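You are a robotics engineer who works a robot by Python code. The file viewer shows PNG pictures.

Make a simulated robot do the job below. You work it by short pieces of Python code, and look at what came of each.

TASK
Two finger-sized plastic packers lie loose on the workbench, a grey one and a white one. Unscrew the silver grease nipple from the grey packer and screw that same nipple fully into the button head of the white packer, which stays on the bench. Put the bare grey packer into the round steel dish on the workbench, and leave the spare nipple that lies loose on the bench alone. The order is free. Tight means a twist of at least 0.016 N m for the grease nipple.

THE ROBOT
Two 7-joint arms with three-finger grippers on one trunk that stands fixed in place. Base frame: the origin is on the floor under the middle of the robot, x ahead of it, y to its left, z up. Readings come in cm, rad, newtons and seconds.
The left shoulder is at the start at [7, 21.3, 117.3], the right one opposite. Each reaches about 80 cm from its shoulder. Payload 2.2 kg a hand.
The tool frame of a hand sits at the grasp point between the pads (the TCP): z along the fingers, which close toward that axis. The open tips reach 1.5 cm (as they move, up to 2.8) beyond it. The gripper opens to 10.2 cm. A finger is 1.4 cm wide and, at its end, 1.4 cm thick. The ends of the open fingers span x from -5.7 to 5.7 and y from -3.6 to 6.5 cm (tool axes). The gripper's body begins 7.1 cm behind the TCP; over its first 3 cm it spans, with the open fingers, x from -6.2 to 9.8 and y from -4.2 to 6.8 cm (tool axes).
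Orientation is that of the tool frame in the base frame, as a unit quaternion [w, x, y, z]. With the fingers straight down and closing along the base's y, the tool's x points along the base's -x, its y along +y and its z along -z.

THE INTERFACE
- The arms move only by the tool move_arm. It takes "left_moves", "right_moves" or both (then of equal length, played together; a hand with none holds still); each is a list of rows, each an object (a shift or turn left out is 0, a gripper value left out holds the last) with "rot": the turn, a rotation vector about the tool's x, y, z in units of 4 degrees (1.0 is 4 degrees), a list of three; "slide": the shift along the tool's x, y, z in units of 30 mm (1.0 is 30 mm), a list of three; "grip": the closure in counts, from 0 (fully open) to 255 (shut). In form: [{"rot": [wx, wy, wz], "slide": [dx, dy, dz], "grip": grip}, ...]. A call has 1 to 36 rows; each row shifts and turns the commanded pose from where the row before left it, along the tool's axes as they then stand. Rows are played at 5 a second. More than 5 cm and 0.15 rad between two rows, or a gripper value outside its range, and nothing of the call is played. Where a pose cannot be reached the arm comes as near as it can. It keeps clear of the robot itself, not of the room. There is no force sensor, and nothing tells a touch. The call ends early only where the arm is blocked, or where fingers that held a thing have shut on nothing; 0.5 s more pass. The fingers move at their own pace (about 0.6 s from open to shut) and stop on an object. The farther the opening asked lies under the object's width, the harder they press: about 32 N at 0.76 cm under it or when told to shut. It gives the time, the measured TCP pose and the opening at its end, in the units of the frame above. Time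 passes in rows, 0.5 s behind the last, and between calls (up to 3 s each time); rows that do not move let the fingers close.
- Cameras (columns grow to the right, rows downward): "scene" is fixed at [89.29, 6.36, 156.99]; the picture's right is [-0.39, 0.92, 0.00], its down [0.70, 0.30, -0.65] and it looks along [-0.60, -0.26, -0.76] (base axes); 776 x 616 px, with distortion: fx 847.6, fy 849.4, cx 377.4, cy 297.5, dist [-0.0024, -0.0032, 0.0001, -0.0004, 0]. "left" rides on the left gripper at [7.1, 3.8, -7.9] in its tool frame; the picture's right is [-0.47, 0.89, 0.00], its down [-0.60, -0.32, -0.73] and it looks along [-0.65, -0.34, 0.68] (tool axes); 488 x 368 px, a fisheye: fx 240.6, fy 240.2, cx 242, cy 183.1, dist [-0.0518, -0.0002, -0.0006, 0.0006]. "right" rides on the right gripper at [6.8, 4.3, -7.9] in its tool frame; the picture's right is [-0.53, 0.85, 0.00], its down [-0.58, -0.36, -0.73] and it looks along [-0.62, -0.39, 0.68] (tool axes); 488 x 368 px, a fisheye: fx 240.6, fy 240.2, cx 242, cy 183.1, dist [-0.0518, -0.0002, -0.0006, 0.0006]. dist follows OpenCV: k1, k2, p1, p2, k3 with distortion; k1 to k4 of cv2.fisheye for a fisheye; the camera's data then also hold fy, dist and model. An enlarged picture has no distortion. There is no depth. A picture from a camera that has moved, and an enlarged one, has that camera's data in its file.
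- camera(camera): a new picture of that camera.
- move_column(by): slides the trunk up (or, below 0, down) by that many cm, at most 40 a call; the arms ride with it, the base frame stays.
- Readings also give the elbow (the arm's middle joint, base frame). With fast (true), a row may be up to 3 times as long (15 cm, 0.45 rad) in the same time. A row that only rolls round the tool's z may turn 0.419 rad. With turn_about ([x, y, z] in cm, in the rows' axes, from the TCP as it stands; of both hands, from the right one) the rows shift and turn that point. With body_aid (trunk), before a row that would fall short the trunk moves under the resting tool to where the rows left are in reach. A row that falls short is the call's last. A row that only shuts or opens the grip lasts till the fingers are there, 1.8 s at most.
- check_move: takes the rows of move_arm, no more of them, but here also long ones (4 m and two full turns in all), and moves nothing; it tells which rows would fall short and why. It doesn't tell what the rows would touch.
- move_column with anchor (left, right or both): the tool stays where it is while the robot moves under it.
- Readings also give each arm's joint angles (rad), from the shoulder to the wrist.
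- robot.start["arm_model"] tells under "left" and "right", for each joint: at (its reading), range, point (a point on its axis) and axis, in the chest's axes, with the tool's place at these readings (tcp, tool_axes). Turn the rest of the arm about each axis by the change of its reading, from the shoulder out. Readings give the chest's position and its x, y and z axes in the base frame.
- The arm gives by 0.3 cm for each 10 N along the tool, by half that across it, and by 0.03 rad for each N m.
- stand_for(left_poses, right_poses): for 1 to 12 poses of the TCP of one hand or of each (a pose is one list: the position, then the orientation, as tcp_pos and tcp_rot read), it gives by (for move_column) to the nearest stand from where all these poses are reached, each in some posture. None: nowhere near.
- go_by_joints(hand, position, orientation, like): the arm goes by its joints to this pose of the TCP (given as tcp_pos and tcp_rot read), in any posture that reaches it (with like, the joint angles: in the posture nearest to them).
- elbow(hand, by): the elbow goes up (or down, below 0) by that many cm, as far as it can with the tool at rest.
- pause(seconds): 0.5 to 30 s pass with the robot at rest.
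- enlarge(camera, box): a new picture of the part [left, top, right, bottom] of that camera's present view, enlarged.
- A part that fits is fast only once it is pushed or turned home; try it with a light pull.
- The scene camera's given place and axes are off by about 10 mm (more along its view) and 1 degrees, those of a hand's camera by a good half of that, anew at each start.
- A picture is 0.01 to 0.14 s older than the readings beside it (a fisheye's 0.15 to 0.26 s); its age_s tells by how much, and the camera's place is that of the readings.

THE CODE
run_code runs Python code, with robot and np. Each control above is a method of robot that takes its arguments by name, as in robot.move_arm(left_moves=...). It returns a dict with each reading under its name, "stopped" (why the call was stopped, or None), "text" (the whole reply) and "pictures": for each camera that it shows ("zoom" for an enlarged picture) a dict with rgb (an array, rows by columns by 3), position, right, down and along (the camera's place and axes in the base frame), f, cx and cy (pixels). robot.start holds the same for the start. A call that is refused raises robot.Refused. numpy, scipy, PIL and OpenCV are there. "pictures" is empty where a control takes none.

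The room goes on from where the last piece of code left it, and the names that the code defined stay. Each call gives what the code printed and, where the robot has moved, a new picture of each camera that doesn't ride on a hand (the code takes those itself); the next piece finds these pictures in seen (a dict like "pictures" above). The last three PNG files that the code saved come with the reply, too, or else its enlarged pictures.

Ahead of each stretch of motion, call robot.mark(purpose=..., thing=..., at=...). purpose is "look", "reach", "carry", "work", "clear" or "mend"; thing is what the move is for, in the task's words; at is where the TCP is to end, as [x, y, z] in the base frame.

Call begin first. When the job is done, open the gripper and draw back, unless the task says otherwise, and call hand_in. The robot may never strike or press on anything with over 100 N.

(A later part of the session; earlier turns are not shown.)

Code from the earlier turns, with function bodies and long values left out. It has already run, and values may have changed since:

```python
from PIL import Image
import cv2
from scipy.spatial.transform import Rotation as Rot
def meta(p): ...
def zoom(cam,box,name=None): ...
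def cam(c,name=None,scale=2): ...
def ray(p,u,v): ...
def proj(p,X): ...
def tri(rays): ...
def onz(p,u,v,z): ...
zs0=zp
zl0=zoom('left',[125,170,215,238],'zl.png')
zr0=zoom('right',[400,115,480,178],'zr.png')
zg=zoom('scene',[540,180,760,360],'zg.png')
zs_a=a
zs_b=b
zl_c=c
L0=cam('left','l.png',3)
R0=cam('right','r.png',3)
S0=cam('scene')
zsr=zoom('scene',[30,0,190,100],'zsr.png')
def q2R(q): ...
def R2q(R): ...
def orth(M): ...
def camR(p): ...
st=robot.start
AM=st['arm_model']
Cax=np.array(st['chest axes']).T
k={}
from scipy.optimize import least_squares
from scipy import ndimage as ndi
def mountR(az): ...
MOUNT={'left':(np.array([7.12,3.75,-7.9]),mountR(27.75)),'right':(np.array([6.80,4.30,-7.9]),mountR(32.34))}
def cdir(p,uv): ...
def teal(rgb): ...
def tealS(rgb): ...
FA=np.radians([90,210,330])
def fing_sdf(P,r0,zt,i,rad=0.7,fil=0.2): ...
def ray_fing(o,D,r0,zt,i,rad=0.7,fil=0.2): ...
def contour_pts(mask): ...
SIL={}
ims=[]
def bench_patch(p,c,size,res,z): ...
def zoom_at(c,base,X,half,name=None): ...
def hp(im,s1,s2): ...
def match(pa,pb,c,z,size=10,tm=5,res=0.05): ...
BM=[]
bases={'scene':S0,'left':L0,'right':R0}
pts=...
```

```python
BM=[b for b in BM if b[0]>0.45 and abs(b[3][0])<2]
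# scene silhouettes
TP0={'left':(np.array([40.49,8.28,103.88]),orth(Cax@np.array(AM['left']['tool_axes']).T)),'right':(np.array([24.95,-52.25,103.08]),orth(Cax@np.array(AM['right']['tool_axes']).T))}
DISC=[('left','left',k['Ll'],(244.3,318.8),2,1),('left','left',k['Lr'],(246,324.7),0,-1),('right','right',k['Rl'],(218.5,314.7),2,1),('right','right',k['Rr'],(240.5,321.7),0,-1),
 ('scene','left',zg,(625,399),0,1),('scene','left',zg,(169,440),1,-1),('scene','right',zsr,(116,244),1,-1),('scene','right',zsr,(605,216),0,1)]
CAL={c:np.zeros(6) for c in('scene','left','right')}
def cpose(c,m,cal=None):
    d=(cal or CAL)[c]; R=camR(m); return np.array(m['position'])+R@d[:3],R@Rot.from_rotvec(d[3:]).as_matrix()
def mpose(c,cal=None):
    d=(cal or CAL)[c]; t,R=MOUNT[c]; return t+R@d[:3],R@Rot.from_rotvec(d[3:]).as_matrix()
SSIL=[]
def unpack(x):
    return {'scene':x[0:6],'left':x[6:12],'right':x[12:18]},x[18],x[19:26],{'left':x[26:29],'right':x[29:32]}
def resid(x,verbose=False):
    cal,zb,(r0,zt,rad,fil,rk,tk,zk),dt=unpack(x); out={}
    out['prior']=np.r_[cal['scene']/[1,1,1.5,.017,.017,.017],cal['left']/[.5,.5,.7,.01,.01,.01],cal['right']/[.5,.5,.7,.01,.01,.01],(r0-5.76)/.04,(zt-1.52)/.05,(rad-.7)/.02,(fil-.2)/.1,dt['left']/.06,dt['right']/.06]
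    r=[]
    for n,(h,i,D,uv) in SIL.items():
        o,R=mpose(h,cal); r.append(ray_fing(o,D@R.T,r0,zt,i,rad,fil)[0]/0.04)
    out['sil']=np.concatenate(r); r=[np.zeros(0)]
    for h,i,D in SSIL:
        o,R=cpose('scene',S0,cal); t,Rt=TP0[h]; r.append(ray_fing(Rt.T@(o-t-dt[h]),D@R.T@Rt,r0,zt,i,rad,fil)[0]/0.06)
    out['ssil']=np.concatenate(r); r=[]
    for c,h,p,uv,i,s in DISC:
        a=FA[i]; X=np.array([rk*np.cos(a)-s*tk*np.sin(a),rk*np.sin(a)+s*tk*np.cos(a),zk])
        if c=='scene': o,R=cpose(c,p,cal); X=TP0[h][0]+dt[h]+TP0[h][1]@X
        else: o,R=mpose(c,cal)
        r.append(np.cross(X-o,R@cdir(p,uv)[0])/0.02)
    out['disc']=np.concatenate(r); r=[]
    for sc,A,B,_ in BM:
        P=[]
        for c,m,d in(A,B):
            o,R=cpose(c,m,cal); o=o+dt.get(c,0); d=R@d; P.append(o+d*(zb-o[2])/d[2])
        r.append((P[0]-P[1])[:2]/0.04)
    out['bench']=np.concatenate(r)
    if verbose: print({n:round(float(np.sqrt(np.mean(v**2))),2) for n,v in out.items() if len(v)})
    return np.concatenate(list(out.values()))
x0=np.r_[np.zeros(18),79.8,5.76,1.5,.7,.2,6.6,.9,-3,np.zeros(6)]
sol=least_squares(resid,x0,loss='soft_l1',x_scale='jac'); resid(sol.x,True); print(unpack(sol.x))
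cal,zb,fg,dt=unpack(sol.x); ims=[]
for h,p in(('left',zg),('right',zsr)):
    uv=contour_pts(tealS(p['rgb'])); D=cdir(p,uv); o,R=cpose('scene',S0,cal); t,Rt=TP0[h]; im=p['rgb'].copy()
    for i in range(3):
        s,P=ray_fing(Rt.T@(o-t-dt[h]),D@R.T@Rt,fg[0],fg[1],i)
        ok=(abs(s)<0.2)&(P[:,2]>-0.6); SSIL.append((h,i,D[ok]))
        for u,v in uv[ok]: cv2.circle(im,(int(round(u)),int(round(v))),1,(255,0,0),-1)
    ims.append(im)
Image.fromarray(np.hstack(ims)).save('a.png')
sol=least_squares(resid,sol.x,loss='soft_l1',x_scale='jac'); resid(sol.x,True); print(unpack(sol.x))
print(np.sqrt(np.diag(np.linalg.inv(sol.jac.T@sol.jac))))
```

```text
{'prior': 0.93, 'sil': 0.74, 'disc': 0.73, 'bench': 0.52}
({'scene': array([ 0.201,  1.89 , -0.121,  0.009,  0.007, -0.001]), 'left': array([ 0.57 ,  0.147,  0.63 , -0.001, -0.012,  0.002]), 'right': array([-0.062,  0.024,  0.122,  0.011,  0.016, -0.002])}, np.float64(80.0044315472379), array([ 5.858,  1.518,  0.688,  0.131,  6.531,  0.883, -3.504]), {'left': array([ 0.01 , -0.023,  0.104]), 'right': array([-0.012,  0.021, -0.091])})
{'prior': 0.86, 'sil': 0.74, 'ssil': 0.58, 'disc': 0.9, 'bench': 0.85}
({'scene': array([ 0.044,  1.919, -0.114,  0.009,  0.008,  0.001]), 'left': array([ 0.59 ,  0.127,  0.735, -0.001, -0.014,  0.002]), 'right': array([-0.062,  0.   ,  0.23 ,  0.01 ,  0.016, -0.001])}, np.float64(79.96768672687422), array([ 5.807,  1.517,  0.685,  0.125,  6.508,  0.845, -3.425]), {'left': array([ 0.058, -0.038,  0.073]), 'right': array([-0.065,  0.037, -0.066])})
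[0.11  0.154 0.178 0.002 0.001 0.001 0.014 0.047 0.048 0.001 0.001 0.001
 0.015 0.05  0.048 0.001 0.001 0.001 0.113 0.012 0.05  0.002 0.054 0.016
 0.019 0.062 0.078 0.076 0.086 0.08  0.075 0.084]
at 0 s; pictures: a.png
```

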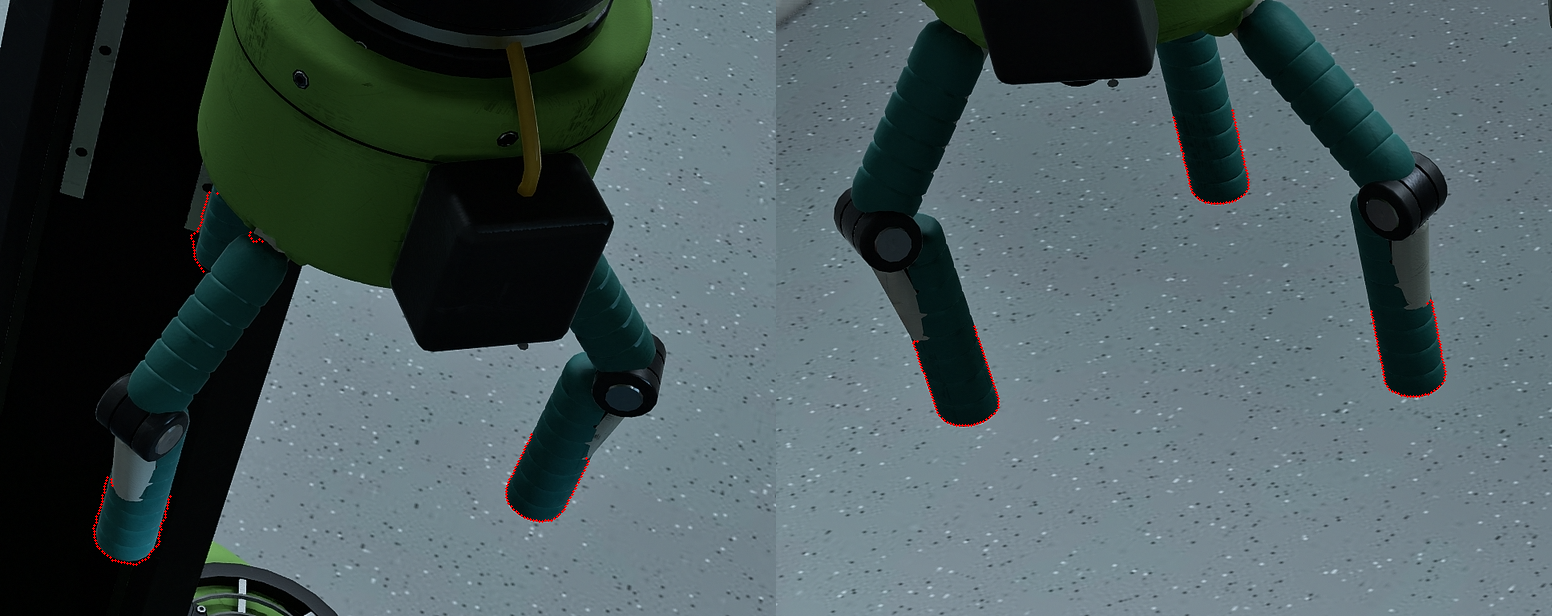

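```python
CAL,ZB,FG,DT0=unpack(sol.x); CAL={c:v.copy() for c,v in CAL.items()}; X0=sol.x.copy()
def fix(p,c,dt=0):
    o,R=cpose(c,p); q=dict(p); q['position']=o+dt; q['right'],q['down'],q['along']=R.T; return q
zs=fix(zs0,'scene'); zl=fix(zl0,'left',DT0['left']); zr=fix(zr0,'right',DT0['right']); za=fix(zs_a,'scene'); zb_=fix(zs_b,'scene'); zc=fix(zl_c,'left',DT0['left']); SF=fix(S0,'scene')
print('spare',tri([ray(zs,452,553),ray(zl,387,264),ray(zr,225,312)]))
print('white tail',tri([ray(zs,559,87),ray(zc,165,110),ray(zr,213,233)]))
print('grey tail',tri([ray(zs,333,87),ray(zc,83,209),ray(zr,119,282)]))
print('grey ball',tri([ray(za,143,302),ray(zc,287,363)]))
print('18',tri([ray(za,603,239),ray(zc,344,318)]))
for z in (80.9,81.0,81.1): print('white hole',onz(za,516,424,z))
print('grey face',onz(za,193,226,80.85),'ball',onz(za,143,302,80.85))
print('spare ball',onz(zb_,320,277,80.36),'end',onz(zb_,495,360,80.36))
zd=fix(zoom('scene',[325,380,520,535],'a.png'),'scene')
Image.fromarray(zs_a['rgb'][120:360,80:320]).resize((960,960),Image.BICUBIC).save('b.png')
Image.fromarray(zs_b['rgb'][200:430,250:550]).resize((1200,920),Image.BICUBIC).save('c.png')
print('dish centre',onz(SF,420,469,80.1),tri([ray(SF,420,469),ray(fix(L0,'left'),580/3,412/3)]))
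print('edge',onz(SF,0,225,80),onz(SF,775,487,80))
```

```text
spare (array([ 66.306, -17.457,  80.424]), [0.062, 0.093, 0.067])
white tail (array([ 55.137, -20.699,  80.818]), [0.034, 0.05, 0.038])
grey tail (array([ 57.203, -25.89 ,  80.576]), [0.04, 0.045, 0.053])
grey ball (array([ 65.039, -25.797,  80.832]), [0.013, 0.013])
18 (array([ 63.036, -21.522,  81.889]), [0.003, 0.003])
white hole [ 64.722 -21.686  80.9  ]
white hole [ 64.756 -21.648  81.   ]
white hole [ 64.791 -21.61   81.1  ]
grey face [ 64.138 -25.785  80.85 ] ball [ 65.037 -25.801  80.85 ]
spare ball [ 66.284 -18.072  80.36 ] end [ 66.333 -16.619  80.36 ]
dish centre [49.169 -5.373 80.1  ] (array([49.698, -5.207, 81.056]), [0.01, 0.01])
edge [ 37.36  -67.303  80.   ] [37.152 27.936 80.   ]
at 0 s; pictures: a.png, b.png, c.png
```

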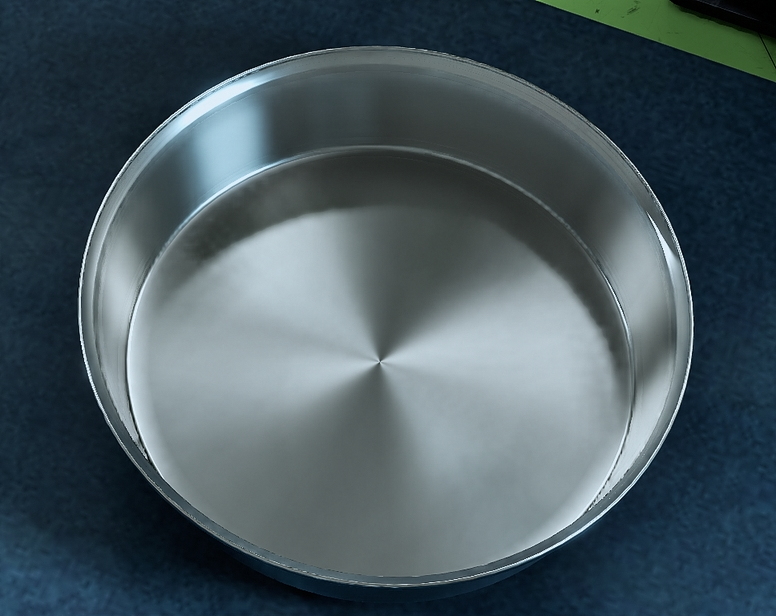

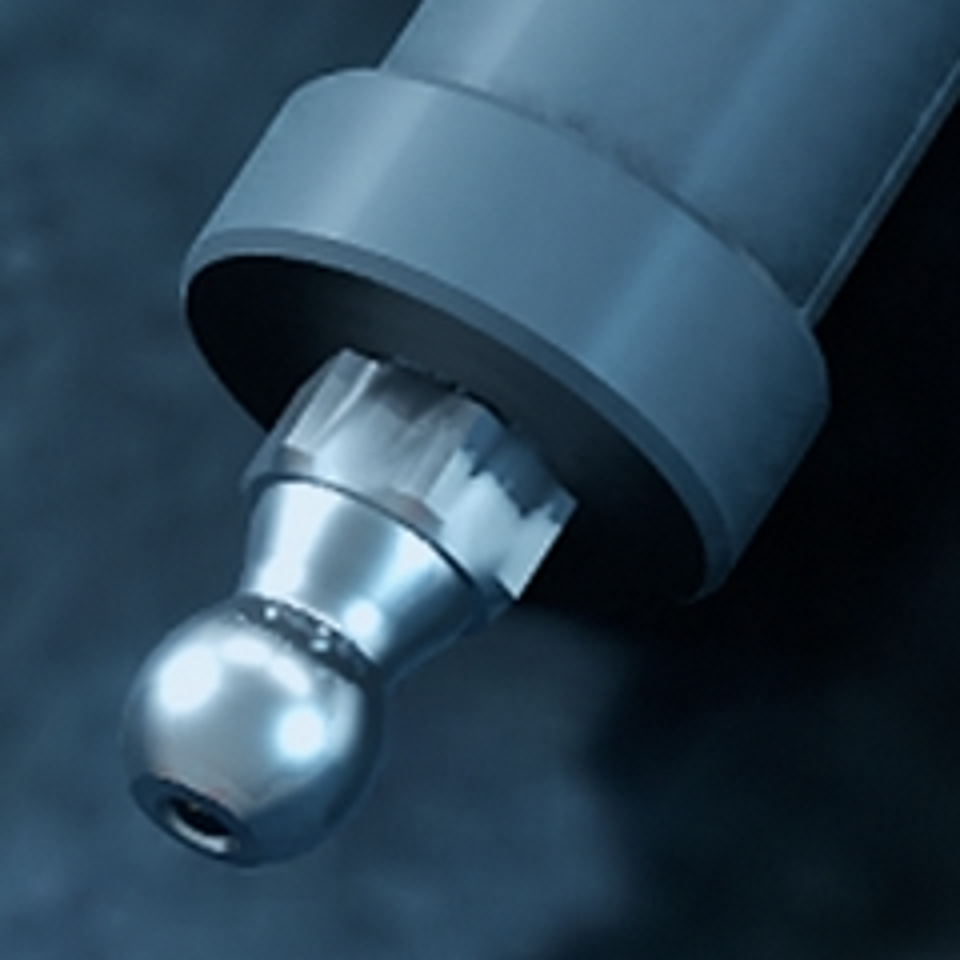

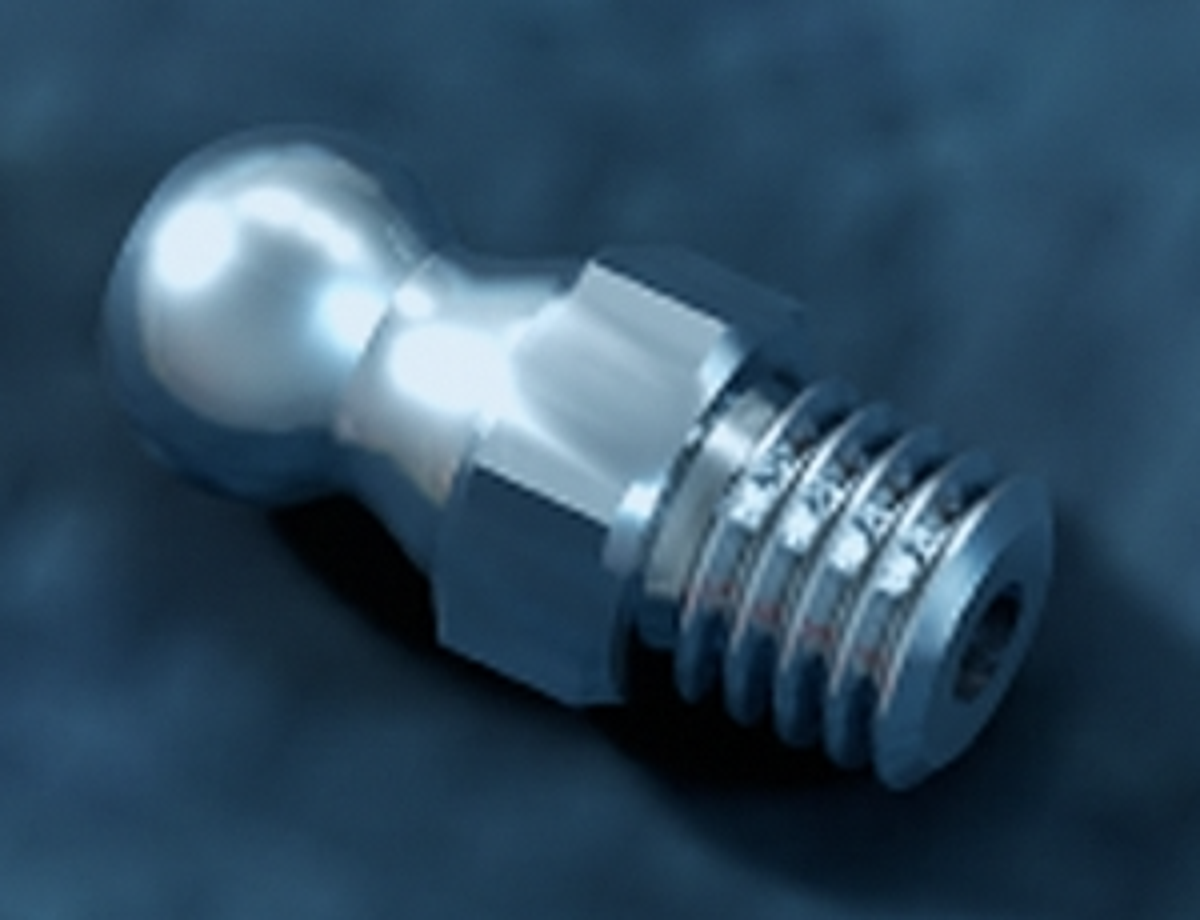

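```python
rim=[(79,300),(693,315),(375,45),(400,590),(150,135),(620,150),(170,495),(610,505)]
def rr(x): return [np.linalg.norm(onz(zd,u,v,x[0])[:2]-onz(zd,379,362,80.1)[:2])-x[1] for u,v in rim]
s=least_squares(rr,[84,7.5]); print('dish',onz(zd,379,362,80.1),s.x,s.fun)
def fk(h,q,cz=117.3,pts=False):
    m=AM[h]; R=np.eye(3); t=np.zeros(3); P=[]
    for a,p,q0,qi in zip(m['axis'],m['point'],m['at'],q):
        a=np.array(a)/np.linalg.norm(a); p=np.array(p); P.append(R@p+t+[0,0,cz])
        Ri=Rot.from_rotvec(a*(qi-q0)).as_matrix(); t=t+R@(p-Ri@p); R=R@Ri
    o=R@np.array(m['tcp'])+t+[0,0,cz],R@orth(np.array(m['tool_axes']).T)
    return (*o,np.array(P)) if pts else o
def ik(h,t,R,q0,cz=117.3):
    def f(q):
        a,B=fk(h,q,cz); return np.r_[a-t,30*Rot.from_matrix(B.T@R).as_rotvec(),0.05*(q-q0)]
    return least_squares(f,q0).x
def Rz(d): return Rot.from_rotvec([0,0,np.radians(d)]).as_matrix()
RD=np.diag([-1.,1,-1])
def rel(a,b,g=None):
    r={'rot':(Rot.from_matrix(a[1].T@b[1]).as_rotvec()/np.radians(4)).tolist(),'slide':(a[1].T@(b[0]-a[0])/3).tolist()}
    if g is not None: r['grip']=int(round(g))
    return r
def lerp(a,b,s): return a[0]+(b[0]-a[0])*s,a[1]@Rot.from_rotvec(Rot.from_matrix(a[1].T@b[1]).as_rotvec()*s).as_matrix()
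CMD={'left':(np.array([40.5,8.28,103.92]),RD.copy()),'right':(np.array([24.92,-52.23,103.04]),RD.copy())}
def axis_frame(az,el):
    az,el=np.radians([az,el]); u=np.array([np.cos(el)*np.cos(az),np.cos(el)*np.sin(az),np.sin(el)]); z=np.array([np.sin(el)*np.cos(az),np.sin(el)*np.sin(az),-np.cos(el)])
    return np.stack([u,np.cross(z,u),z],1)
def chain(h,poses,q,verbose=True):
    cur=fk(h,q)
    for P in poses:
        for s in np.linspace(0,1,9)[1:]: q=ik(h,*lerp(cur,P,s),q)
        cur=P
        if verbose: print(h,P[0],q,'elbow',fk(h,q,pts=True)[2][3])
    return q
def check(h,poses,start=None):
    cur=start or CMD[h]; rows=[]
    for P in poses: rows.append(rel(cur,P)); cur=P
    return robot.check_move(**{h+'_moves':rows})['text']
FW=axis_frame(90,45); U=FW[:,0]; J=np.array([55.1,-20.7,80.64])+9.66*U
print('J',J)
for phi in(0,300):
    th=(phi-180)%360
    poses=[(np.array([43,-39,98.]),Rz(th/2)@RD),(np.array([60.4,-25.4,92]),Rz(th)@RD),(np.array([60.4,-25.4,82.95]),Rz(th)@RD),(J-FW@[3.8,.43,2.2],FW@Rz(-phi))]
    chain('right',poses,np.array(AM['right']['at'])); print(check('right',poses))
RL=np.stack([[1,0,0],np.cross(-U,[1,0,0]),-U],1)
poses=[(J+8*U,RL@Rz(170))]+[(J+2.7*U,RL@Rz(a)) for a in(170,150,90,0,-90,-130,-150,-170)]
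chain('left',poses,np.array(AM['left']['at'])); print(check('left',poses))
```

```text
dish [49.389 -5.255 80.1  ] [83.167  7.542] [-0.028  0.027  0.028  0.122 -0.015 -0.004 -0.106 -0.023]
J [ 55.1   -13.869  87.471]
right [ 43. -39.  98.] [ 1.712 -0.405  1.67   1.821  1.455  1.497  0.166] elbow [ 35.597 -12.067 121.082]
right [ 60.4 -25.4  92. ] [ 1.581 -0.395  1.753  0.997  1.465  1.426 -0.593] elbow [ 35.93  -12.337 117.069]
right [ 60.4  -25.4   82.95] [ 1.418 -0.33   1.786  0.861  1.508  1.276 -0.537] elbow [ 36.004 -14.201 112.216]
right [ 54.67  -18.112  86.339] [ 1.484 -0.275  2.013  1.164  1.932  1.747 -2.525] elbow [ 36.518 -15.654 113.51 ]
every row is in reach
right [ 43. -39.  98.] [ 1.684 -0.407  1.638  1.821  1.475  1.524  0.687] elbow [ 35.664 -12.013 120.38 ]
right [ 60.4 -25.4  92. ] [ 1.556 -0.398  1.7    0.997  1.508  1.45   0.452] elbow [ 35.896 -12.259 116.517]
right [ 60.4  -25.4   82.95] [ 1.397 -0.334  1.734  0.861  1.553  1.298  0.509] elbow [ 35.901 -14.12  111.766]
right [ 54.67  -18.112  86.339] [ 1.447 -0.29   1.94   1.164  1.996  1.786 -1.461] elbow [ 36.313 -15.276 112.608]
every row is in reach
left [55.1   -8.212 93.128] [ 1.149  0.242 -1.15   1.207 -1.518  1.118 -2.218] elbow [ 34.773  26.005 106.141]
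left [ 55.1  -11.96  89.38] [ 1.113  0.117 -1.181  1.057 -1.549  1.05  -2.277] elbow [ 34.627  22.211 104.903]
left [ 55.1  -11.96  89.38] [ 1.114  0.118 -1.183  1.057 -1.546  1.049 -1.928] elbow [ 34.638  22.22  104.927]
left [ 55.1  -11.96  89.38] [ 1.118  0.119 -1.191  1.056 -1.539  1.045 -0.881] elbow [ 34.676  22.258 105.015]
left [ 55.1  -11.96  89.38] [ 1.126  0.122 -1.208  1.057 -1.524  1.035  0.69 ] elbow [ 34.754  22.339 105.2  ]
left [ 55.1  -11.96  89.38] [ 1.138  0.127 -1.233  1.057 -1.5    1.021  2.26 ] elbow [ 34.87   22.452 105.48 ]
left [ 55.1  -11.96  89.38] [ 1.145  0.129 -1.247  1.057 -1.487  1.013  2.957] elbow [ 34.937  22.511 105.645]
left [ 55.1  -11.96  89.38] [ 1.149  0.131 -1.256  1.057 -1.479  1.009  3.306] elbow [ 34.975  22.543 105.739]
left [ 55.1  -11.96  89.38] [ 1.154  0.132 -1.265  1.057 -1.471  1.004  3.654] elbow [ 35.016  22.578 105.843]
every row is in reach
at 0 s; pictures: scene
```

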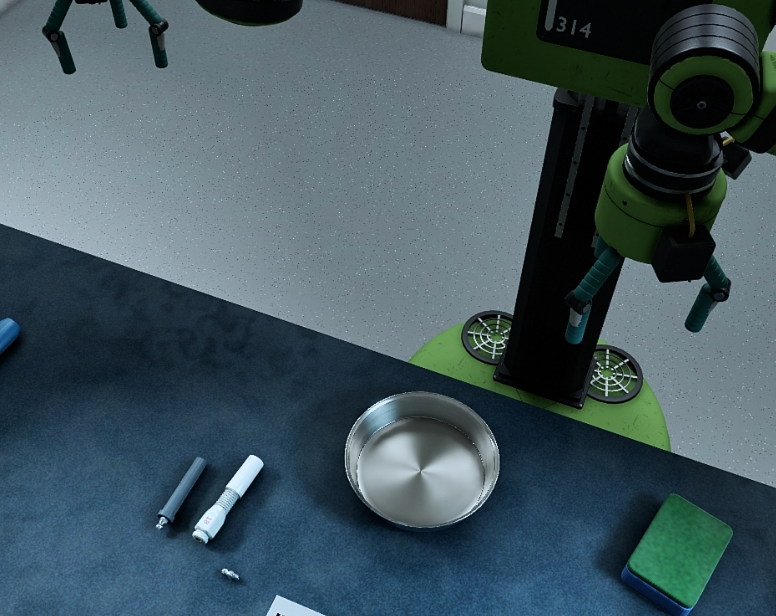

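```python
GRIP={'left':0,'right':0}; LOG=[]
def ease(n,a=0.25):
    t=(np.arange(n)+0.5)/n; v=np.minimum(1,np.minimum(t,1-t)/a); return np.cumsum(v)/v.sum()
def bez(P,s):
    P=[np.array(p,float) for p in P]
    while len(P)>1: P=[a+(b-a)*s for a,b in zip(P[:-1],P[1:])]
    return P[0]
def path(a,b,n,via=(),g=None,ea=0.25):
    out=[]
    for s in ease(n,ea):
        out.append((bez([a[0],*via,b[0]],s),lerp(a,b,s)[1],None if g is None else g[0]+(g[1]-g[0])*s))
    return out
def torows(h,P):
    cur=CMD[h]; rows=[]
    for p in P: rows.append(rel(cur,p,p[2] if len(p)>2 else None)); cur=p
    return rows
def lim(rows): return round(max(np.linalg.norm(r['slide']) for r in rows)*3,2),round(max(np.linalg.norm(r['rot']) for r in rows)*np.radians(4),3)
def report(r,hs=('left','right')):
    print('t',r['t'],'stopped',r['stopped'],'chest',r['chest position'])
    for h in hs:
        t=np.array(r[h+'_tcp_pos']);R=q2R(r[h+'_tcp_rot']); f=fk(h,r[h+'_joint angles'],117.3+(-71.1-r['trunk travel left (down, up)'][0]))
        print(h,'pos',t,'err',t-CMD[h][0],'fk err',f[0]-CMD[h][0],'rot err(deg,tool)',np.degrees(Rot.from_matrix(CMD[h][1].T@R).as_rotvec()),'gap',r[h+'_finger_gap'],'q',r[h+'_joint angles'],'elbow',r[h+'_elbow'])
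def play(left=None,right=None,**kw):
    global RD_
    a={}; P={h:p for h,p in(('left',left),('right',right)) if p}
    n=max(len(p) for p in P.values())
    for h,p in P.items():
        p=list(p)+[p[-1][:2]]*(n-len(p)); a[h+'_moves']=torows(h,p)
    r=robot.move_arm(**a,**kw); RD_=r
    for h,p in P.items():
        CMD[h]=(p[-1][0].copy(),p[-1][1].copy())
        for x in p:
            if len(x)>2 and x[2] is not None: GRIP[h]=int(round(x[2]))
    LOG.append((dict(CMD),{k_:v for k_,v in r.items() if k_!='pictures'})); report(r,list(P))
    extra=[l for l in r['text'].split('\n') if not l.startswith(('t:','left_','right_','trunk tr','chest'))]
    if extra: print(extra)
    return r
RG=Rz(120.7)@RD
hover=(np.array([60.35,-26.27,88.0]),RG)
P=path(CMD['right'],hover,19,via=[(56,-29.5,100)],g=(0,150))
print(lim(torows('right',P)),robot.check_move(right_moves=torows('right',P))['text'])
robot.mark(purpose='reach',thing='grey packer',at=[60.35,-26.27,82.95])
r=play(right=P)
R1=cam('right','r.png',3)
```

```text
(np.float64(4.49), np.float64(0.148)) every row is in reach
t 5.3 stopped None chest [0.04, 0.04, 117.3]
right pos [ 60.37 -26.26  88.04] err [0.02 0.01 0.04] fk err [ 0.073  0.054 -0.049] rot err(deg,tool) [0.014 0.256 0.033] gap 3.99 q [1.737, -0.241, 2.349, 0.949, 0.953, 1.107, 0.545] elbow [36.81, -16.12, 120.33]
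["right joints allow a turn about the tool's z of: [2.443, -3.491]"]
at 5 s; pictures: scene, r.png
```

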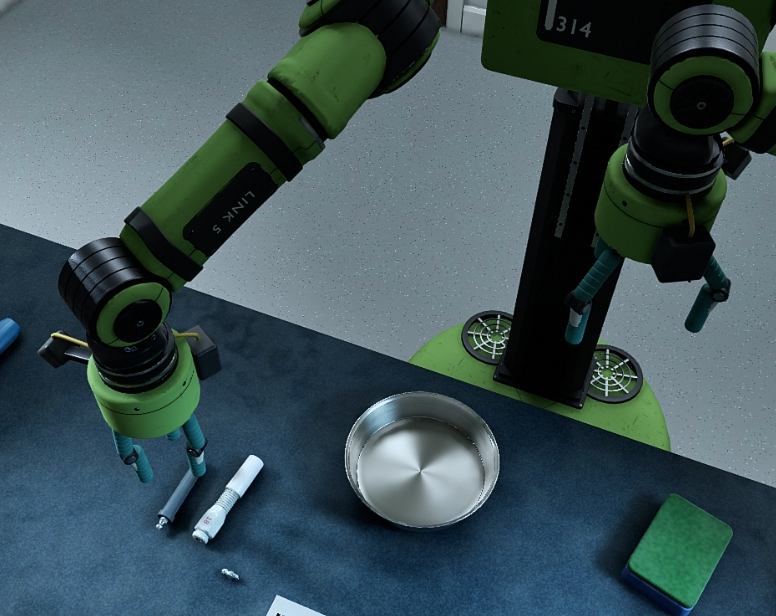

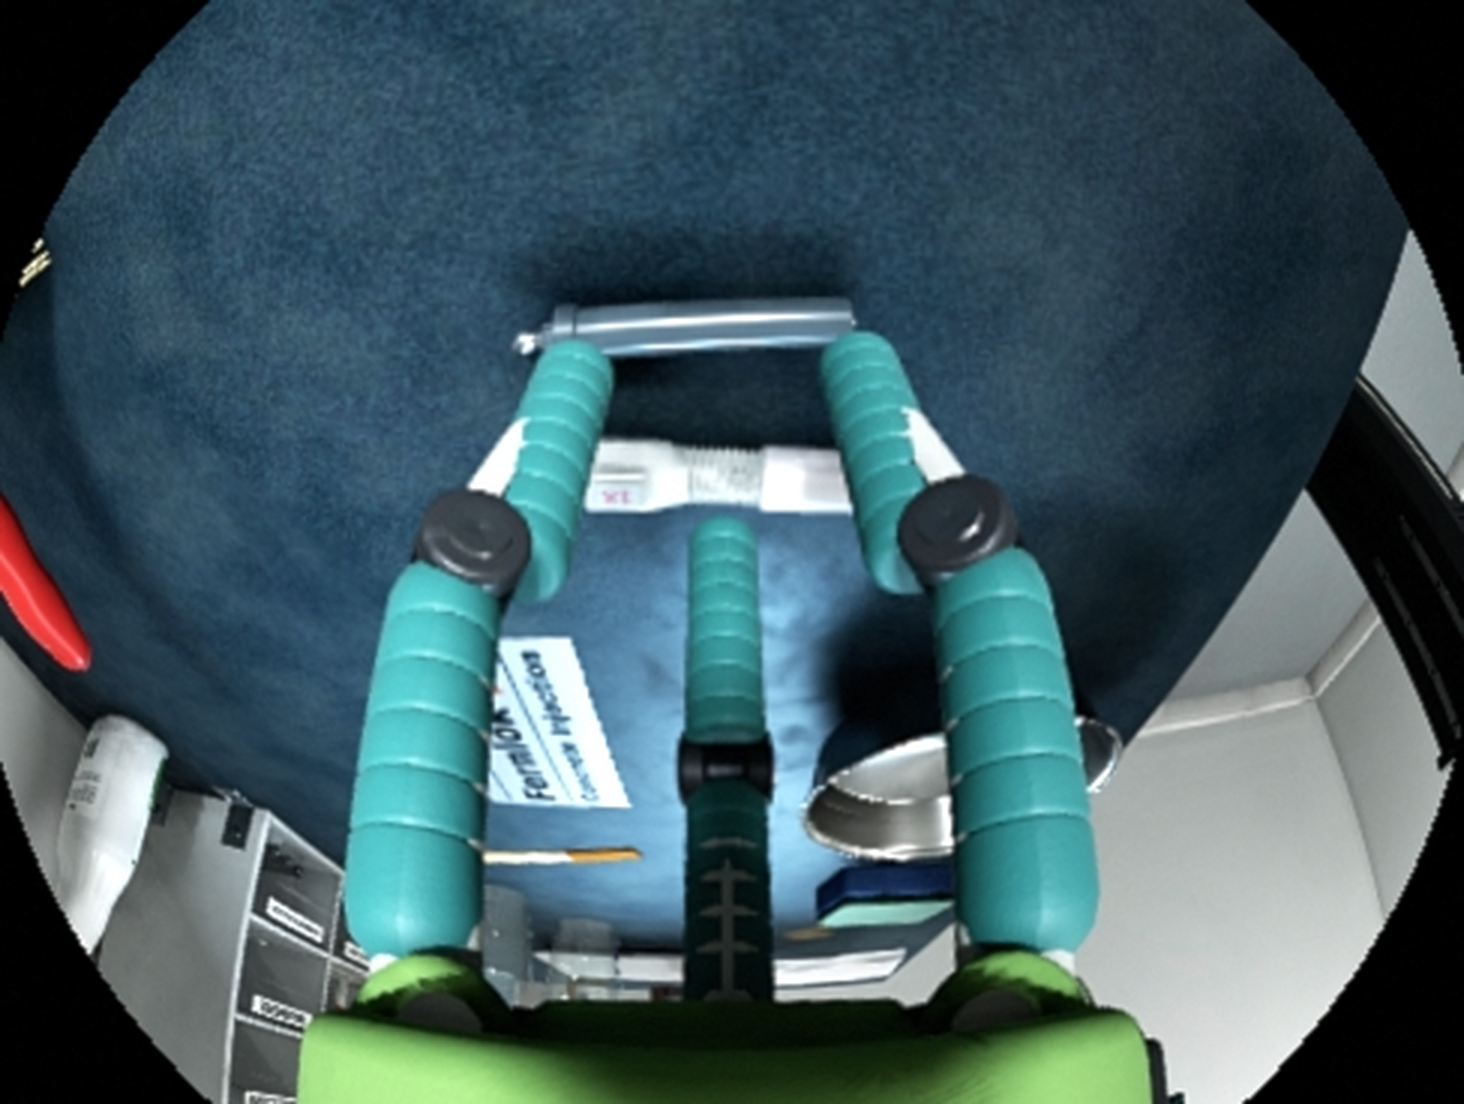

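```python
def toolcam(p,h):
    o,R=mpose(h); q=dict(p); q['position']=o; q['right'],q['down'],q['along']=R.T; return q
def tool_from_cam(p,h):
    R=camR(p)@MOUNT[h][1].T; return np.array(p['position'])-R@MOUNT[h][0],R
def circ(c,ax,r,n=48):
    ax=np.array(ax,float);ax/=np.linalg.norm(ax); a=np.cross(ax,[.3,.5,.81]);a/=np.linalg.norm(a);b=np.cross(ax,a);t=np.linspace(0,2*np.pi,n)
    return np.array(c)+r*(np.cos(t)[:,None]*a+np.sin(t)[:,None]*b)
def draw(p,curves,sc=2,col=(255,0,0),im=None):
    if im is None: im=cv2.resize(p['rgb'],None,fx=sc,fy=sc,interpolation=cv2.INTER_CUBIC)
    for c in curves:
        uv=(np.atleast_2d(proj(p,c))+.5)*sc-.5; cv2.polylines(im,[np.round(uv*16).astype(np.int32)],False,col,1,cv2.LINE_AA,4)
    return im
def fing_curves(T,r0,zt,zs=(0.1,)):
    return [circ(T[0]+T[1]@[r0*np.cos(a),r0*np.sin(a),zt-z],T[1][:,2],.685) for a in FA for z in zs]
def fit_fingers(h,p,r0,zt):
    uv=contour_pts(teal(p['rgb'])); o,R=mpose(h); D=cdir(p,uv)@R.T; S=[]
    for i in range(3):
        s,P=ray_fing(o,D,r0,zt,i); S.append(D[(abs(s)<0.2)&(P[:,2]>zt-1.6)])
    f=lambda x:np.concatenate([ray_fing(o,S[i],x[0],x[1],i,FG[2],FG[3])[0] for i in range(3) if len(S[i])])/0.02
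    s=least_squares(f,[r0,zt],loss='cauchy'); return s.x,np.sqrt(np.median(s.fun**2))*.02,[len(x) for x in S]
z1=zoom('right',[160,70,320,230]); print(fit_fingers('right',z1,2.8,2.75))
T=tool_from_cam(R1,'right'); print(T[0],np.degrees(Rot.from_matrix(CMD['right'][1].T@T[1]).as_rotvec()))
R1f=fix(R1,'right')
for c in [(54,-33),(61,-33),(67,-32),(69,-25),(50,-28),(57,-37)]:
    X=np.array([*c,80.]); pr=zoom_at('right',R1f,X,70); pl=zoom_at('left',fix(L0,'left'),X,31); ps=zoom_at('scene',SF,X,52)
    for nm,pp in(('left',pl),('scene',ps)):
        sc,off,da,db=match(fix(pp,nm),fix(pr,'right'),c,80.,size=6,tm=4); print(c,nm,round(float(sc),2),off[:2])
z1f=fix(z1,'right'); gt=np.array([57.2,-25.89,80.62]); gf=np.array([64.14,-25.79,80.82]); gu=(gf-gt)/np.linalg.norm(gf-gt)
cur=[circ(gt,gu,.65),circ(gf,gu,.85),circ(gf+.9*gu,gu,.325)]
Image.fromarray(draw(z1f,cur+fing_curves(T,2.8,2.75))).save('a.png')
z2=fix(zoom('scene',[105,430,245,541]),'scene')
Image.fromarray(draw(z2,cur+fing_curves(CMD['right'],2.8,2.75))).save('b.png')
```

```text
(array([2.823, 2.773]), np.float64(0.010683125740243602), [65, 57, 66])
[ 60.402 -26.428  88.069] [-0.009  0.084  0.011]
(54, -33) left 0.69 [ 0.312 -0.456]
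(54, -33) scene 0.15 [0.431 0.193]
(61, -33) left 0.2 [ 0.314 -0.403]
(61, -33) scene 0.12 [0.963 0.915]
(67, -32) left 0.24 [0.456 0.083]
(67, -32) scene 0.9 [ 0.133 -0.183]
(69, -25) left 0.97 [ 0.3   -0.401]
(69, -25) scene 0.93 [ 0.065 -0.221]
(50, -28) left 0.88 [ 0.338 -0.495]
(50, -28) scene 0.61 [ 0.247 -0.347]
(57, -37) left 0.15 [-0.216 -0.884]
(57, -37) scene 0.08 [ 0.011 -0.907]
at 5 s; pictures: a.png, b.png
```

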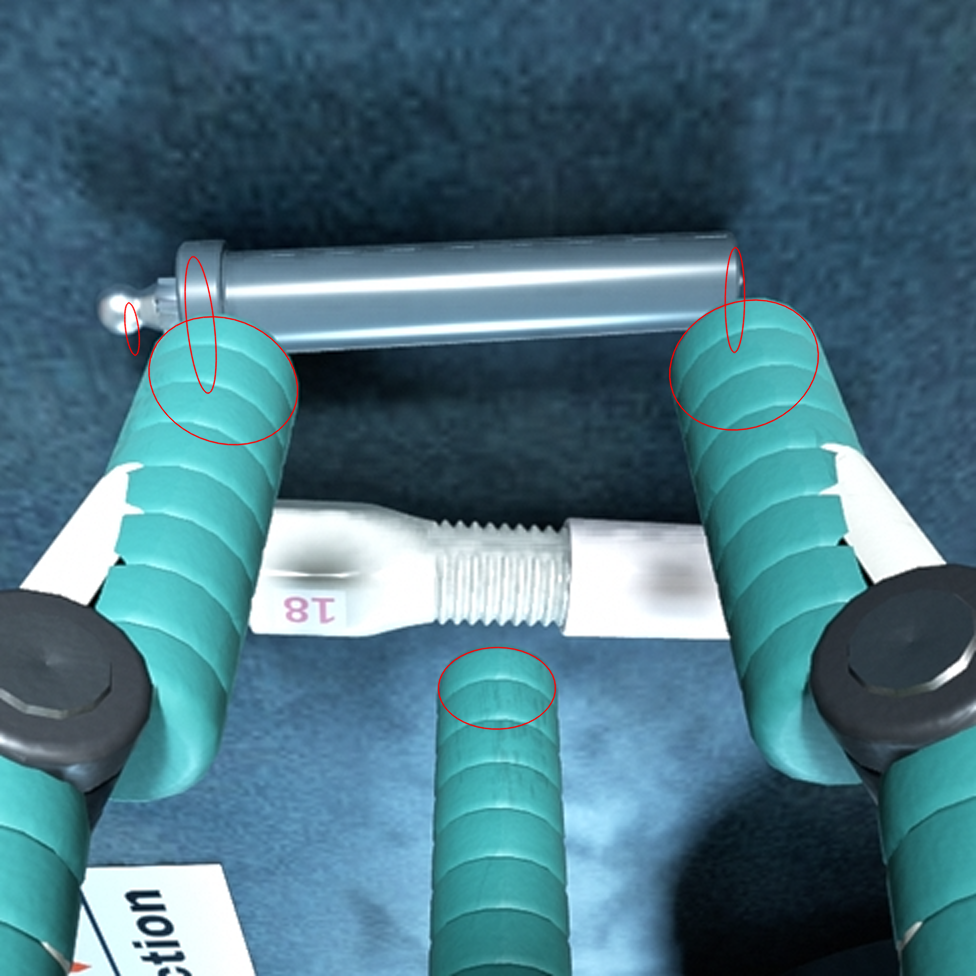

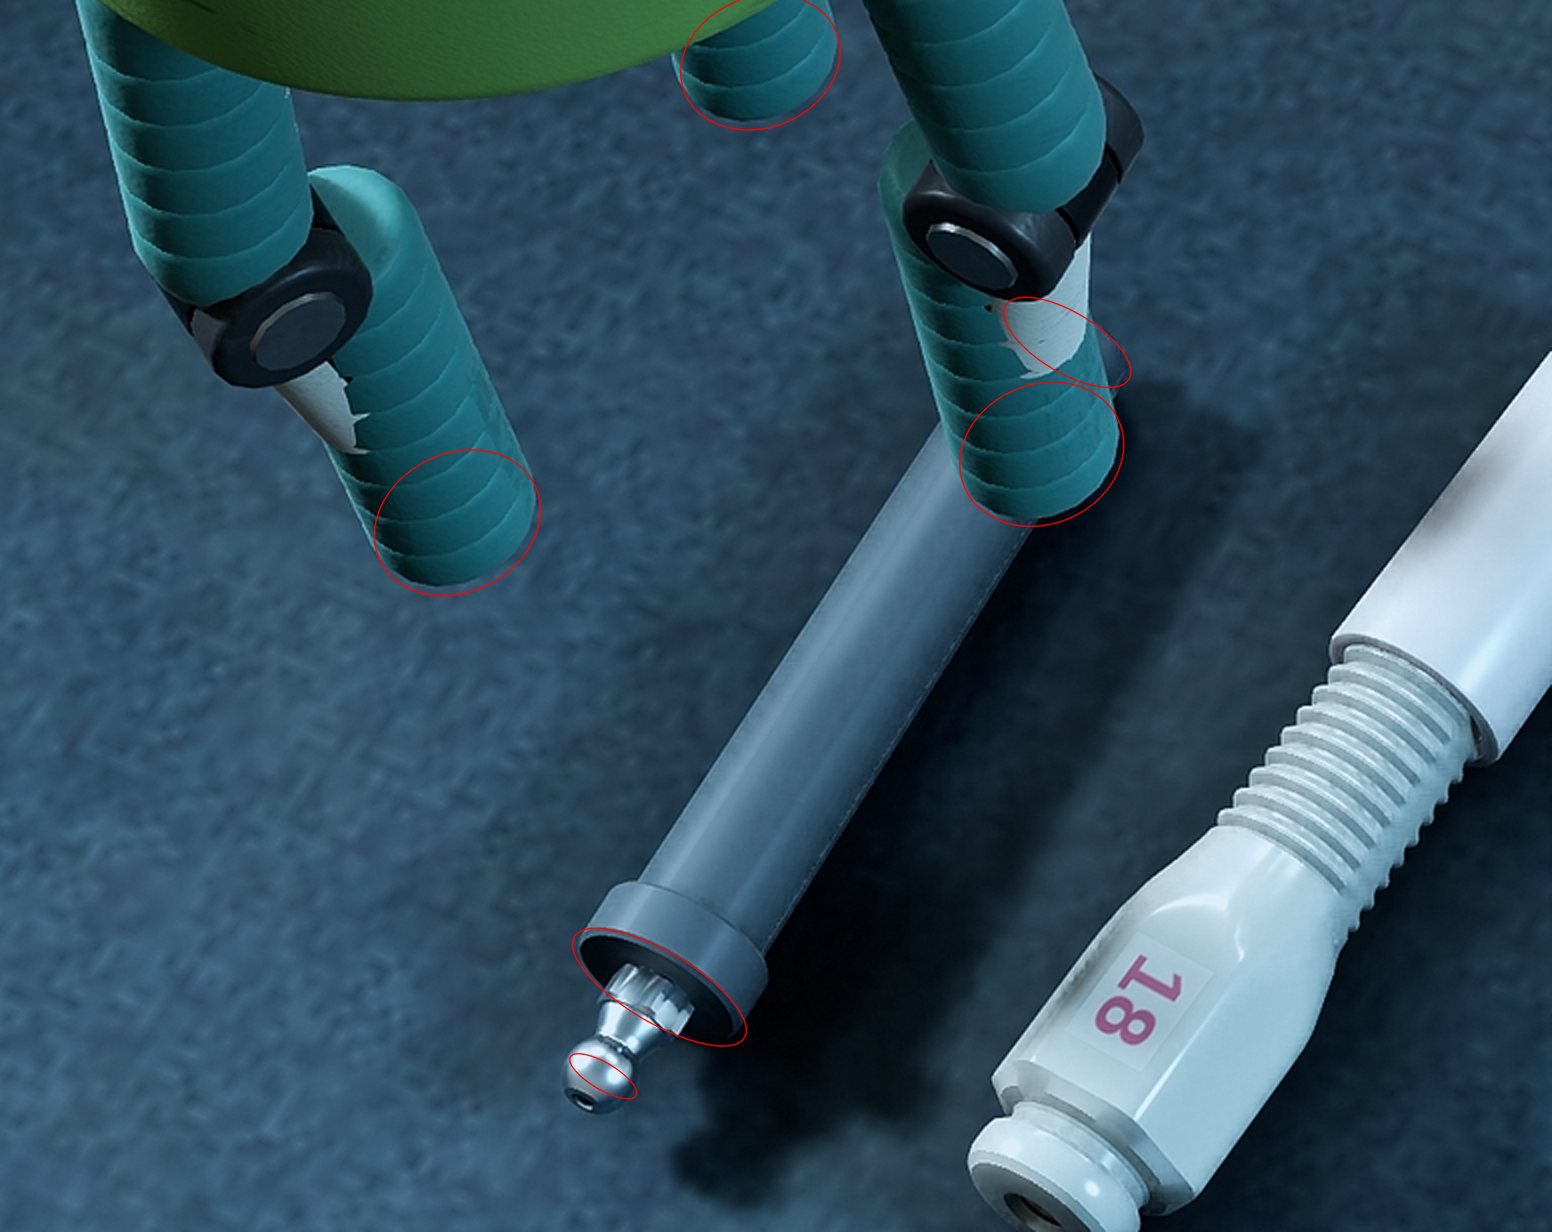

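```python
M1=[]
for c in [(67,-32),(69,-25),(50,-28),(51,-24),(70,-29),(66,-29),(65,-35),(47,-31),(67,-38),(54,-29),(47,-24),(63,-30)]:
    X=np.array([*c,80.]); pr=zoom_at('right',R1f,X,60); pl=zoom_at('left',fix(L0,'left'),X,31); ps=zoom_at('scene',SF,X,52)
    for nm,pp in(('left',pl),('scene',ps)):
        sc,off,da,db=match(fix(pp,nm),fix(pr,'right'),c,80.,size=5,tm=3)
        if sc>0.6: M1.append((nm,da,db)); print(c,nm,round(float(sc),2),off[:2])
print(meta(pl)['position'],L0['position'])
# generic bundle: stations hold tool poses
def sil_pts(p,c,T,r0,zt,thr=0.2,depth=1.8,own=False,mask=None):
    m=(tealS if c=='scene' else teal)(p['rgb']) if mask is None else mask
    uv=contour_pts(m); H,W=m.shape; uv=uv[(uv.min(1)>4)&(uv[:,0]<W-5)&(uv[:,1]<H-5)]
    D=cdir(p,uv); o=T[1].T@(p['position']-T[0]); R=T[1].T@camR(p); out=[]
    for i in range(3):
        s,P=ray_fing(o,D@R.T,r0,zt,i,FG[2],FG[3]); ok=(abs(s)<thr)&(P[:,2]>zt-depth)
        if ok.sum(): out.append((i,D[ok],uv[ok]))
    return out
def showsil(p,S,name=None):
    im=p['rgb'].copy()
    for i,D,uv in S:
        for u,v in uv: cv2.circle(im,(int(round(u)),int(round(v))),1,(255,0,0),-1)
    if name: Image.fromarray(im).save(name)
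    return im
a_=cv2.GaussianBlur(z2['rgb'].astype(np.float32),(0,0),.7)+2
S1=sil_pts(z2,'scene',CMD['right'],2.823,2.773,mask=(a_[...,1]/a_[...,2]>0.81)&(a_[...,0]/a_[...,1]<0.6)); showsil(z2,S1,'a.png')
CR1=CMD['right']
def res2(x,verbose=False):
    r0=resid(x[:32],verbose); cal,zb,fg,dt=unpack(x[:32]); d=x[32:38]
    t=CR1[0]+d[:3]; Rt=CR1[1]@Rot.from_rotvec(d[3:]).as_matrix(); mo,mR=mpose('right',cal); oc,Rc=t+Rt@mo,Rt@mR
    r=[]
    for nm,da,db in M1:
        o,R=cpose(nm,bases[nm],cal); o=o+dt.get(nm,0); a=R@da; b=Rc@db
        r.append((o+a*(zb-o[2])/a[2]-oc-b*(zb-oc[2])/b[2])[:2]/0.025)
    r=np.concatenate(r); o,R=cpose('scene',S0,cal)
    s=np.concatenate([ray_fing(Rt.T@(o-t),D@R.T@Rt,2.823,2.773,i,fg[2],fg[3])[0]/0.05 for i,D,_ in S1])
    if verbose: print(np.sqrt(np.mean(r**2)),np.sqrt(np.mean(s**2)))
    return np.r_[r0,r,s,d[:3]/0.07,d[3:]/0.003]
sol=least_squares(res2,np.r_[X0,np.zeros(6)],loss='soft_l1',x_scale='jac'); res2(sol.x,True); print(unpack(sol.x[:32]),sol.x[32:])
C=np.linalg.inv(sol.jac.T@sol.jac); print('height over bench',CR1[0][2]+sol.x[34]-sol.x[18],np.sqrt(C[34,34]+C[18,18]-2*C[18,34]))
```

```text
(67, -32) scene 0.9 [ 0.138 -0.18 ]
(69, -25) left 0.98 [ 0.297 -0.398]
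(69, -25) scene 0.95 [ 0.064 -0.219]
(50, -28) left 0.9 [ 0.324 -0.486]
(50, -28) scene 0.83 [ 0.228 -0.321]
(51, -24) left 0.92 [ 0.298 -0.504]
(51, -24) scene 0.94 [ 0.196 -0.367]
(70, -29) left 0.98 [ 0.332 -0.39 ]
(70, -29) scene 0.92 [ 0.089 -0.184]
(66, -29) scene 0.98 [ 0.104 -0.207]
(47, -31) left 0.74 [ 0.345 -0.459]
(54, -29) left 0.92 [ 0.293 -0.467]
(47, -24) left 0.94 [ 0.339 -0.528]
(47, -24) scene 0.77 [ 0.249 -0.399]
(63, -30) left 0.89 [ 0.311 -0.41 ]
(63, -30) scene 0.73 [ 0.14  -0.231]
[ 33.36  11.97 111.66] [ 33.35  11.97 111.67]
{'prior': 0.92, 'sil': 0.74, 'ssil': 0.59, 'disc': 0.87, 'bench': 0.82}
0.46152603275591 0.6493371443421894
({'scene': array([ 0.144,  1.822, -0.253,  0.007,  0.007,  0.001]), 'left': array([ 0.587,  0.124,  0.712, -0.002, -0.014,  0.003]), 'right': array([-0.062, -0.002,  0.209,  0.009,  0.016, -0.001])}, np.float64(79.8681990083254), array([ 5.817,  1.506,  0.687,  0.119,  6.518,  0.846, -3.442]), {'left': array([0.03 , 0.043, 0.026]), 'right': array([-0.094, -0.007, -0.135])}) [ 0.033 -0.049  0.058 -0.001 -0.008  0.005]
height over bench 8.189945544913513 0.04618672148108516
at 5 s; pictures: a.png
```

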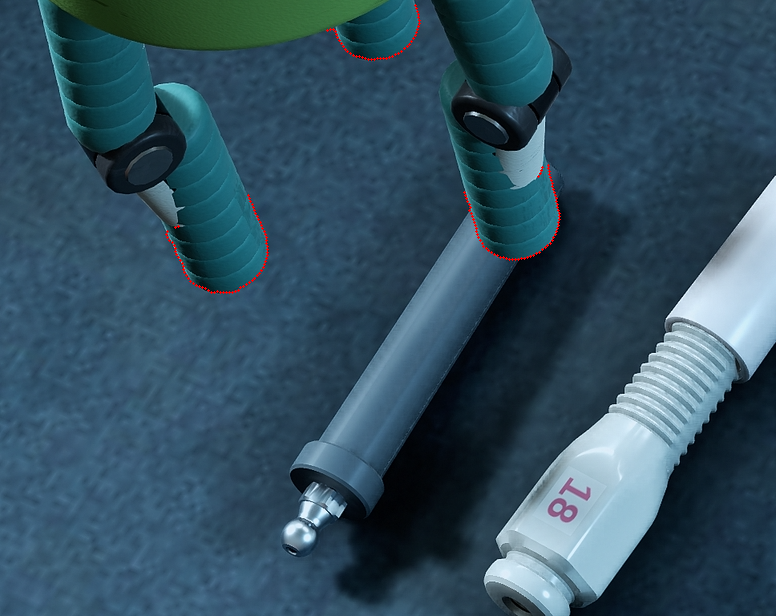

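```python
X1=sol.x.copy(); CAL,ZB,FG,DT0=unpack(X1[:32].copy()); SF=fix(S0,'scene')
def place(p,h,T):
    mo,mR=mpose(h); q=dict(p); q['position']=T[0]+T[1]@mo; q['right'],q['down'],q['along']=(T[1]@mR).T; return q
def sfix(p):
    q=dict(p)
    for n in('position','right','down','along'): q[n]=SF[n]
    return q
T1=(CR1[0]+X1[32:35],CR1[1]@Rot.from_rotvec(X1[35:38]).as_matrix())
z1f=place(z1,'right',T1); za=sfix(zs_a); zs=sfix(zs0); zc=fix(zl_c,'left',DT0['left']); zr=fix(zr0,'right',DT0['right'])
ball,e=tri([ray(za,143,302),ray(zc,287,363),ray(z1f,61.5,156)]); print('ball',ball,e)
gt,e=tri([ray(zs,333,87),ray(zc,83,209),ray(z1f,367,142)]); print('tail',gt,e)
gu=(ball-gt)/np.linalg.norm(ball-gt); az=np.degrees(np.arctan2(gu[1],gu[0])); print(az,np.linalg.norm(ball-gt))
g=gt+3.2*gu+[0,-0.44,0]-X1[32:35]; g[2]=82.8; print(g)
G=(g,Rz(120+az+0.2)@RD)
P=path(CMD['right'],G,6)+[(*G,180),(*G,200),(*G,240),G]
r=play(right=P)
z3=zoom('right',[160,100,320,260],'a.png'); z4=sfix(zoom('scene',[115,440,245,543],'b.png'))
```

```text
ball [ 65.091 -25.81   80.735] [0.01, 0.023, 0.023]
tail [ 57.19  -25.864  80.487] [0.068, 0.017, 0.06]
0.39083315461095675 7.905479253429087
[ 60.355 -26.233  82.8  ]
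t 8.3 stopped None chest [0.05, -0.0, 117.26]
right pos [ 60.51 -26.31  82.82] err [ 0.155 -0.077  0.02 ] fk err [ 0.143 -0.008  0.112] rot err(deg,tool) [ 0.014  0.256 -0.076] gap 1.68 q [1.599, -0.22, 2.299, 0.848, 1.021, 1.07, 0.562] elbow [37.08, -16.99, 116.13]
["right joints allow a turn about the tool's z of: [2.443, -3.665]"]
at 8 s; pictures: scene, a.png, b.png
```

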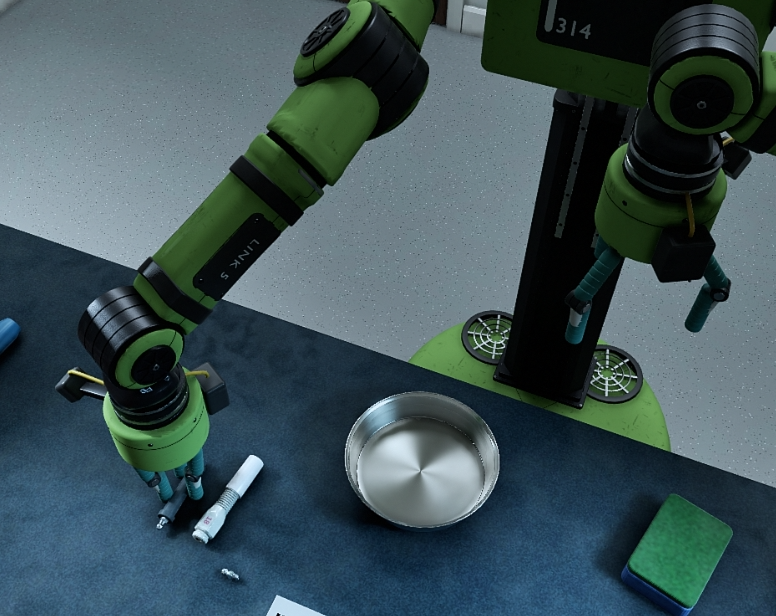

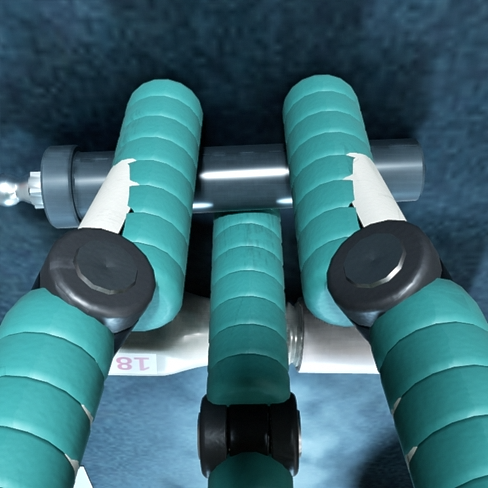

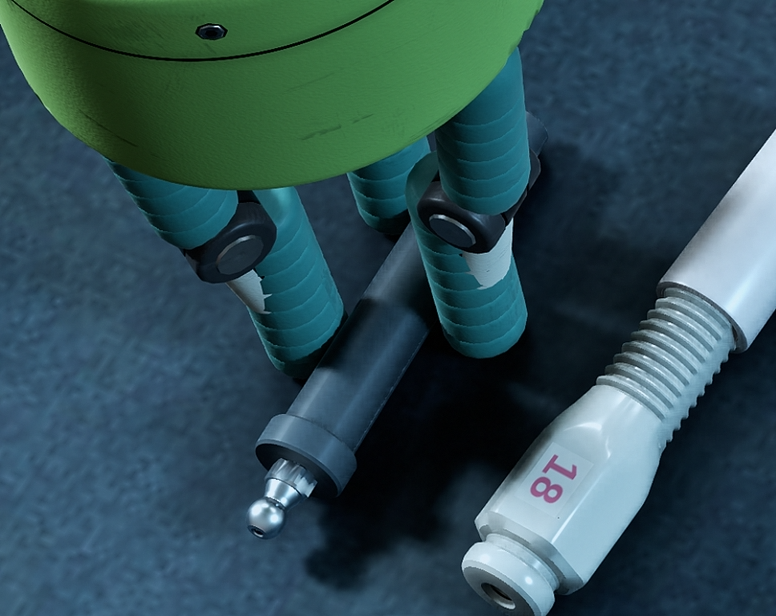

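```python
print(fit_fingers('right',z3,1.66,2.8))
TG=(G[0]+X1[32:35],G[1]@Rot.from_rotvec(X1[35:38]).as_matrix())
b2,e=tri([ray(z4,265,517),ray(place(z3,'right',TG),7,194)]); print(b2,e,TG[1].T@(b2-TG[0]))
ball_t=TG[1].T@(b2-TG[0]); u_t=np.array([0.5,-0.866,-0.03]); u_t/=np.linalg.norm(u_t); face_t=ball_t-0.9*u_t
FW=axis_frame(95,28); RW=FW@Rz(-300); J=np.array([53,-14,94.]); WR=(J-RW@face_t,RW); U=RW@u_t
def left_frame(U):
    x=np.array([1.,0,0]); x=x-U*(x@U); x/=np.linalg.norm(x); return np.stack([x,np.cross(-U,x),-U],1)
WL=(J+6.2*U,left_frame(U)@Rz(185))
chain('left',[WL],np.array(r['left_joint angles'])); chain('right',[WR],np.array(r['right_joint angles']))
PR=[]
for s in ease(20):
    PR.append((bez([G[0],G[0]+[0,0,10],WR[0]+[1,-3,1],WR[0]],s),lerp(G,WR,np.clip((s-0.1)/0.9,0,1))[1]))
PL=path(CMD['left'],WL,20,via=[WL[0]+10*U],g=(0,195))
print(lim(torows('right',PR)),lim(torows('left',PL)))
print(robot.check_move(right_moves=torows('right',PR),left_moves=torows('left',PL))['text'])
```

```text
(array([1.66 , 2.773]), np.float64(0.01243077383070737), [65, 37, 66])
[ 65.03  -25.754  80.797] [0.063, 0.063] [ 1.903 -4.275  2.044]
left [52.531 -8.636 97.074] [ 1.011  0.38  -1.049  1.499 -1.493  0.915 -2.422] elbow [ 32.268  30.209 103.144]
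right [ 53.861 -18.228  94.066] [ 2.096 -0.094  2.779  1.379  0.957  1.135 -1.339] elbow [ 34.41  -19.509 130.077]
(np.float64(1.5), np.float64(0.126)) (np.float64(1.69), np.float64(0.07))
every row is in reach
at 8 s; pictures: scene
```

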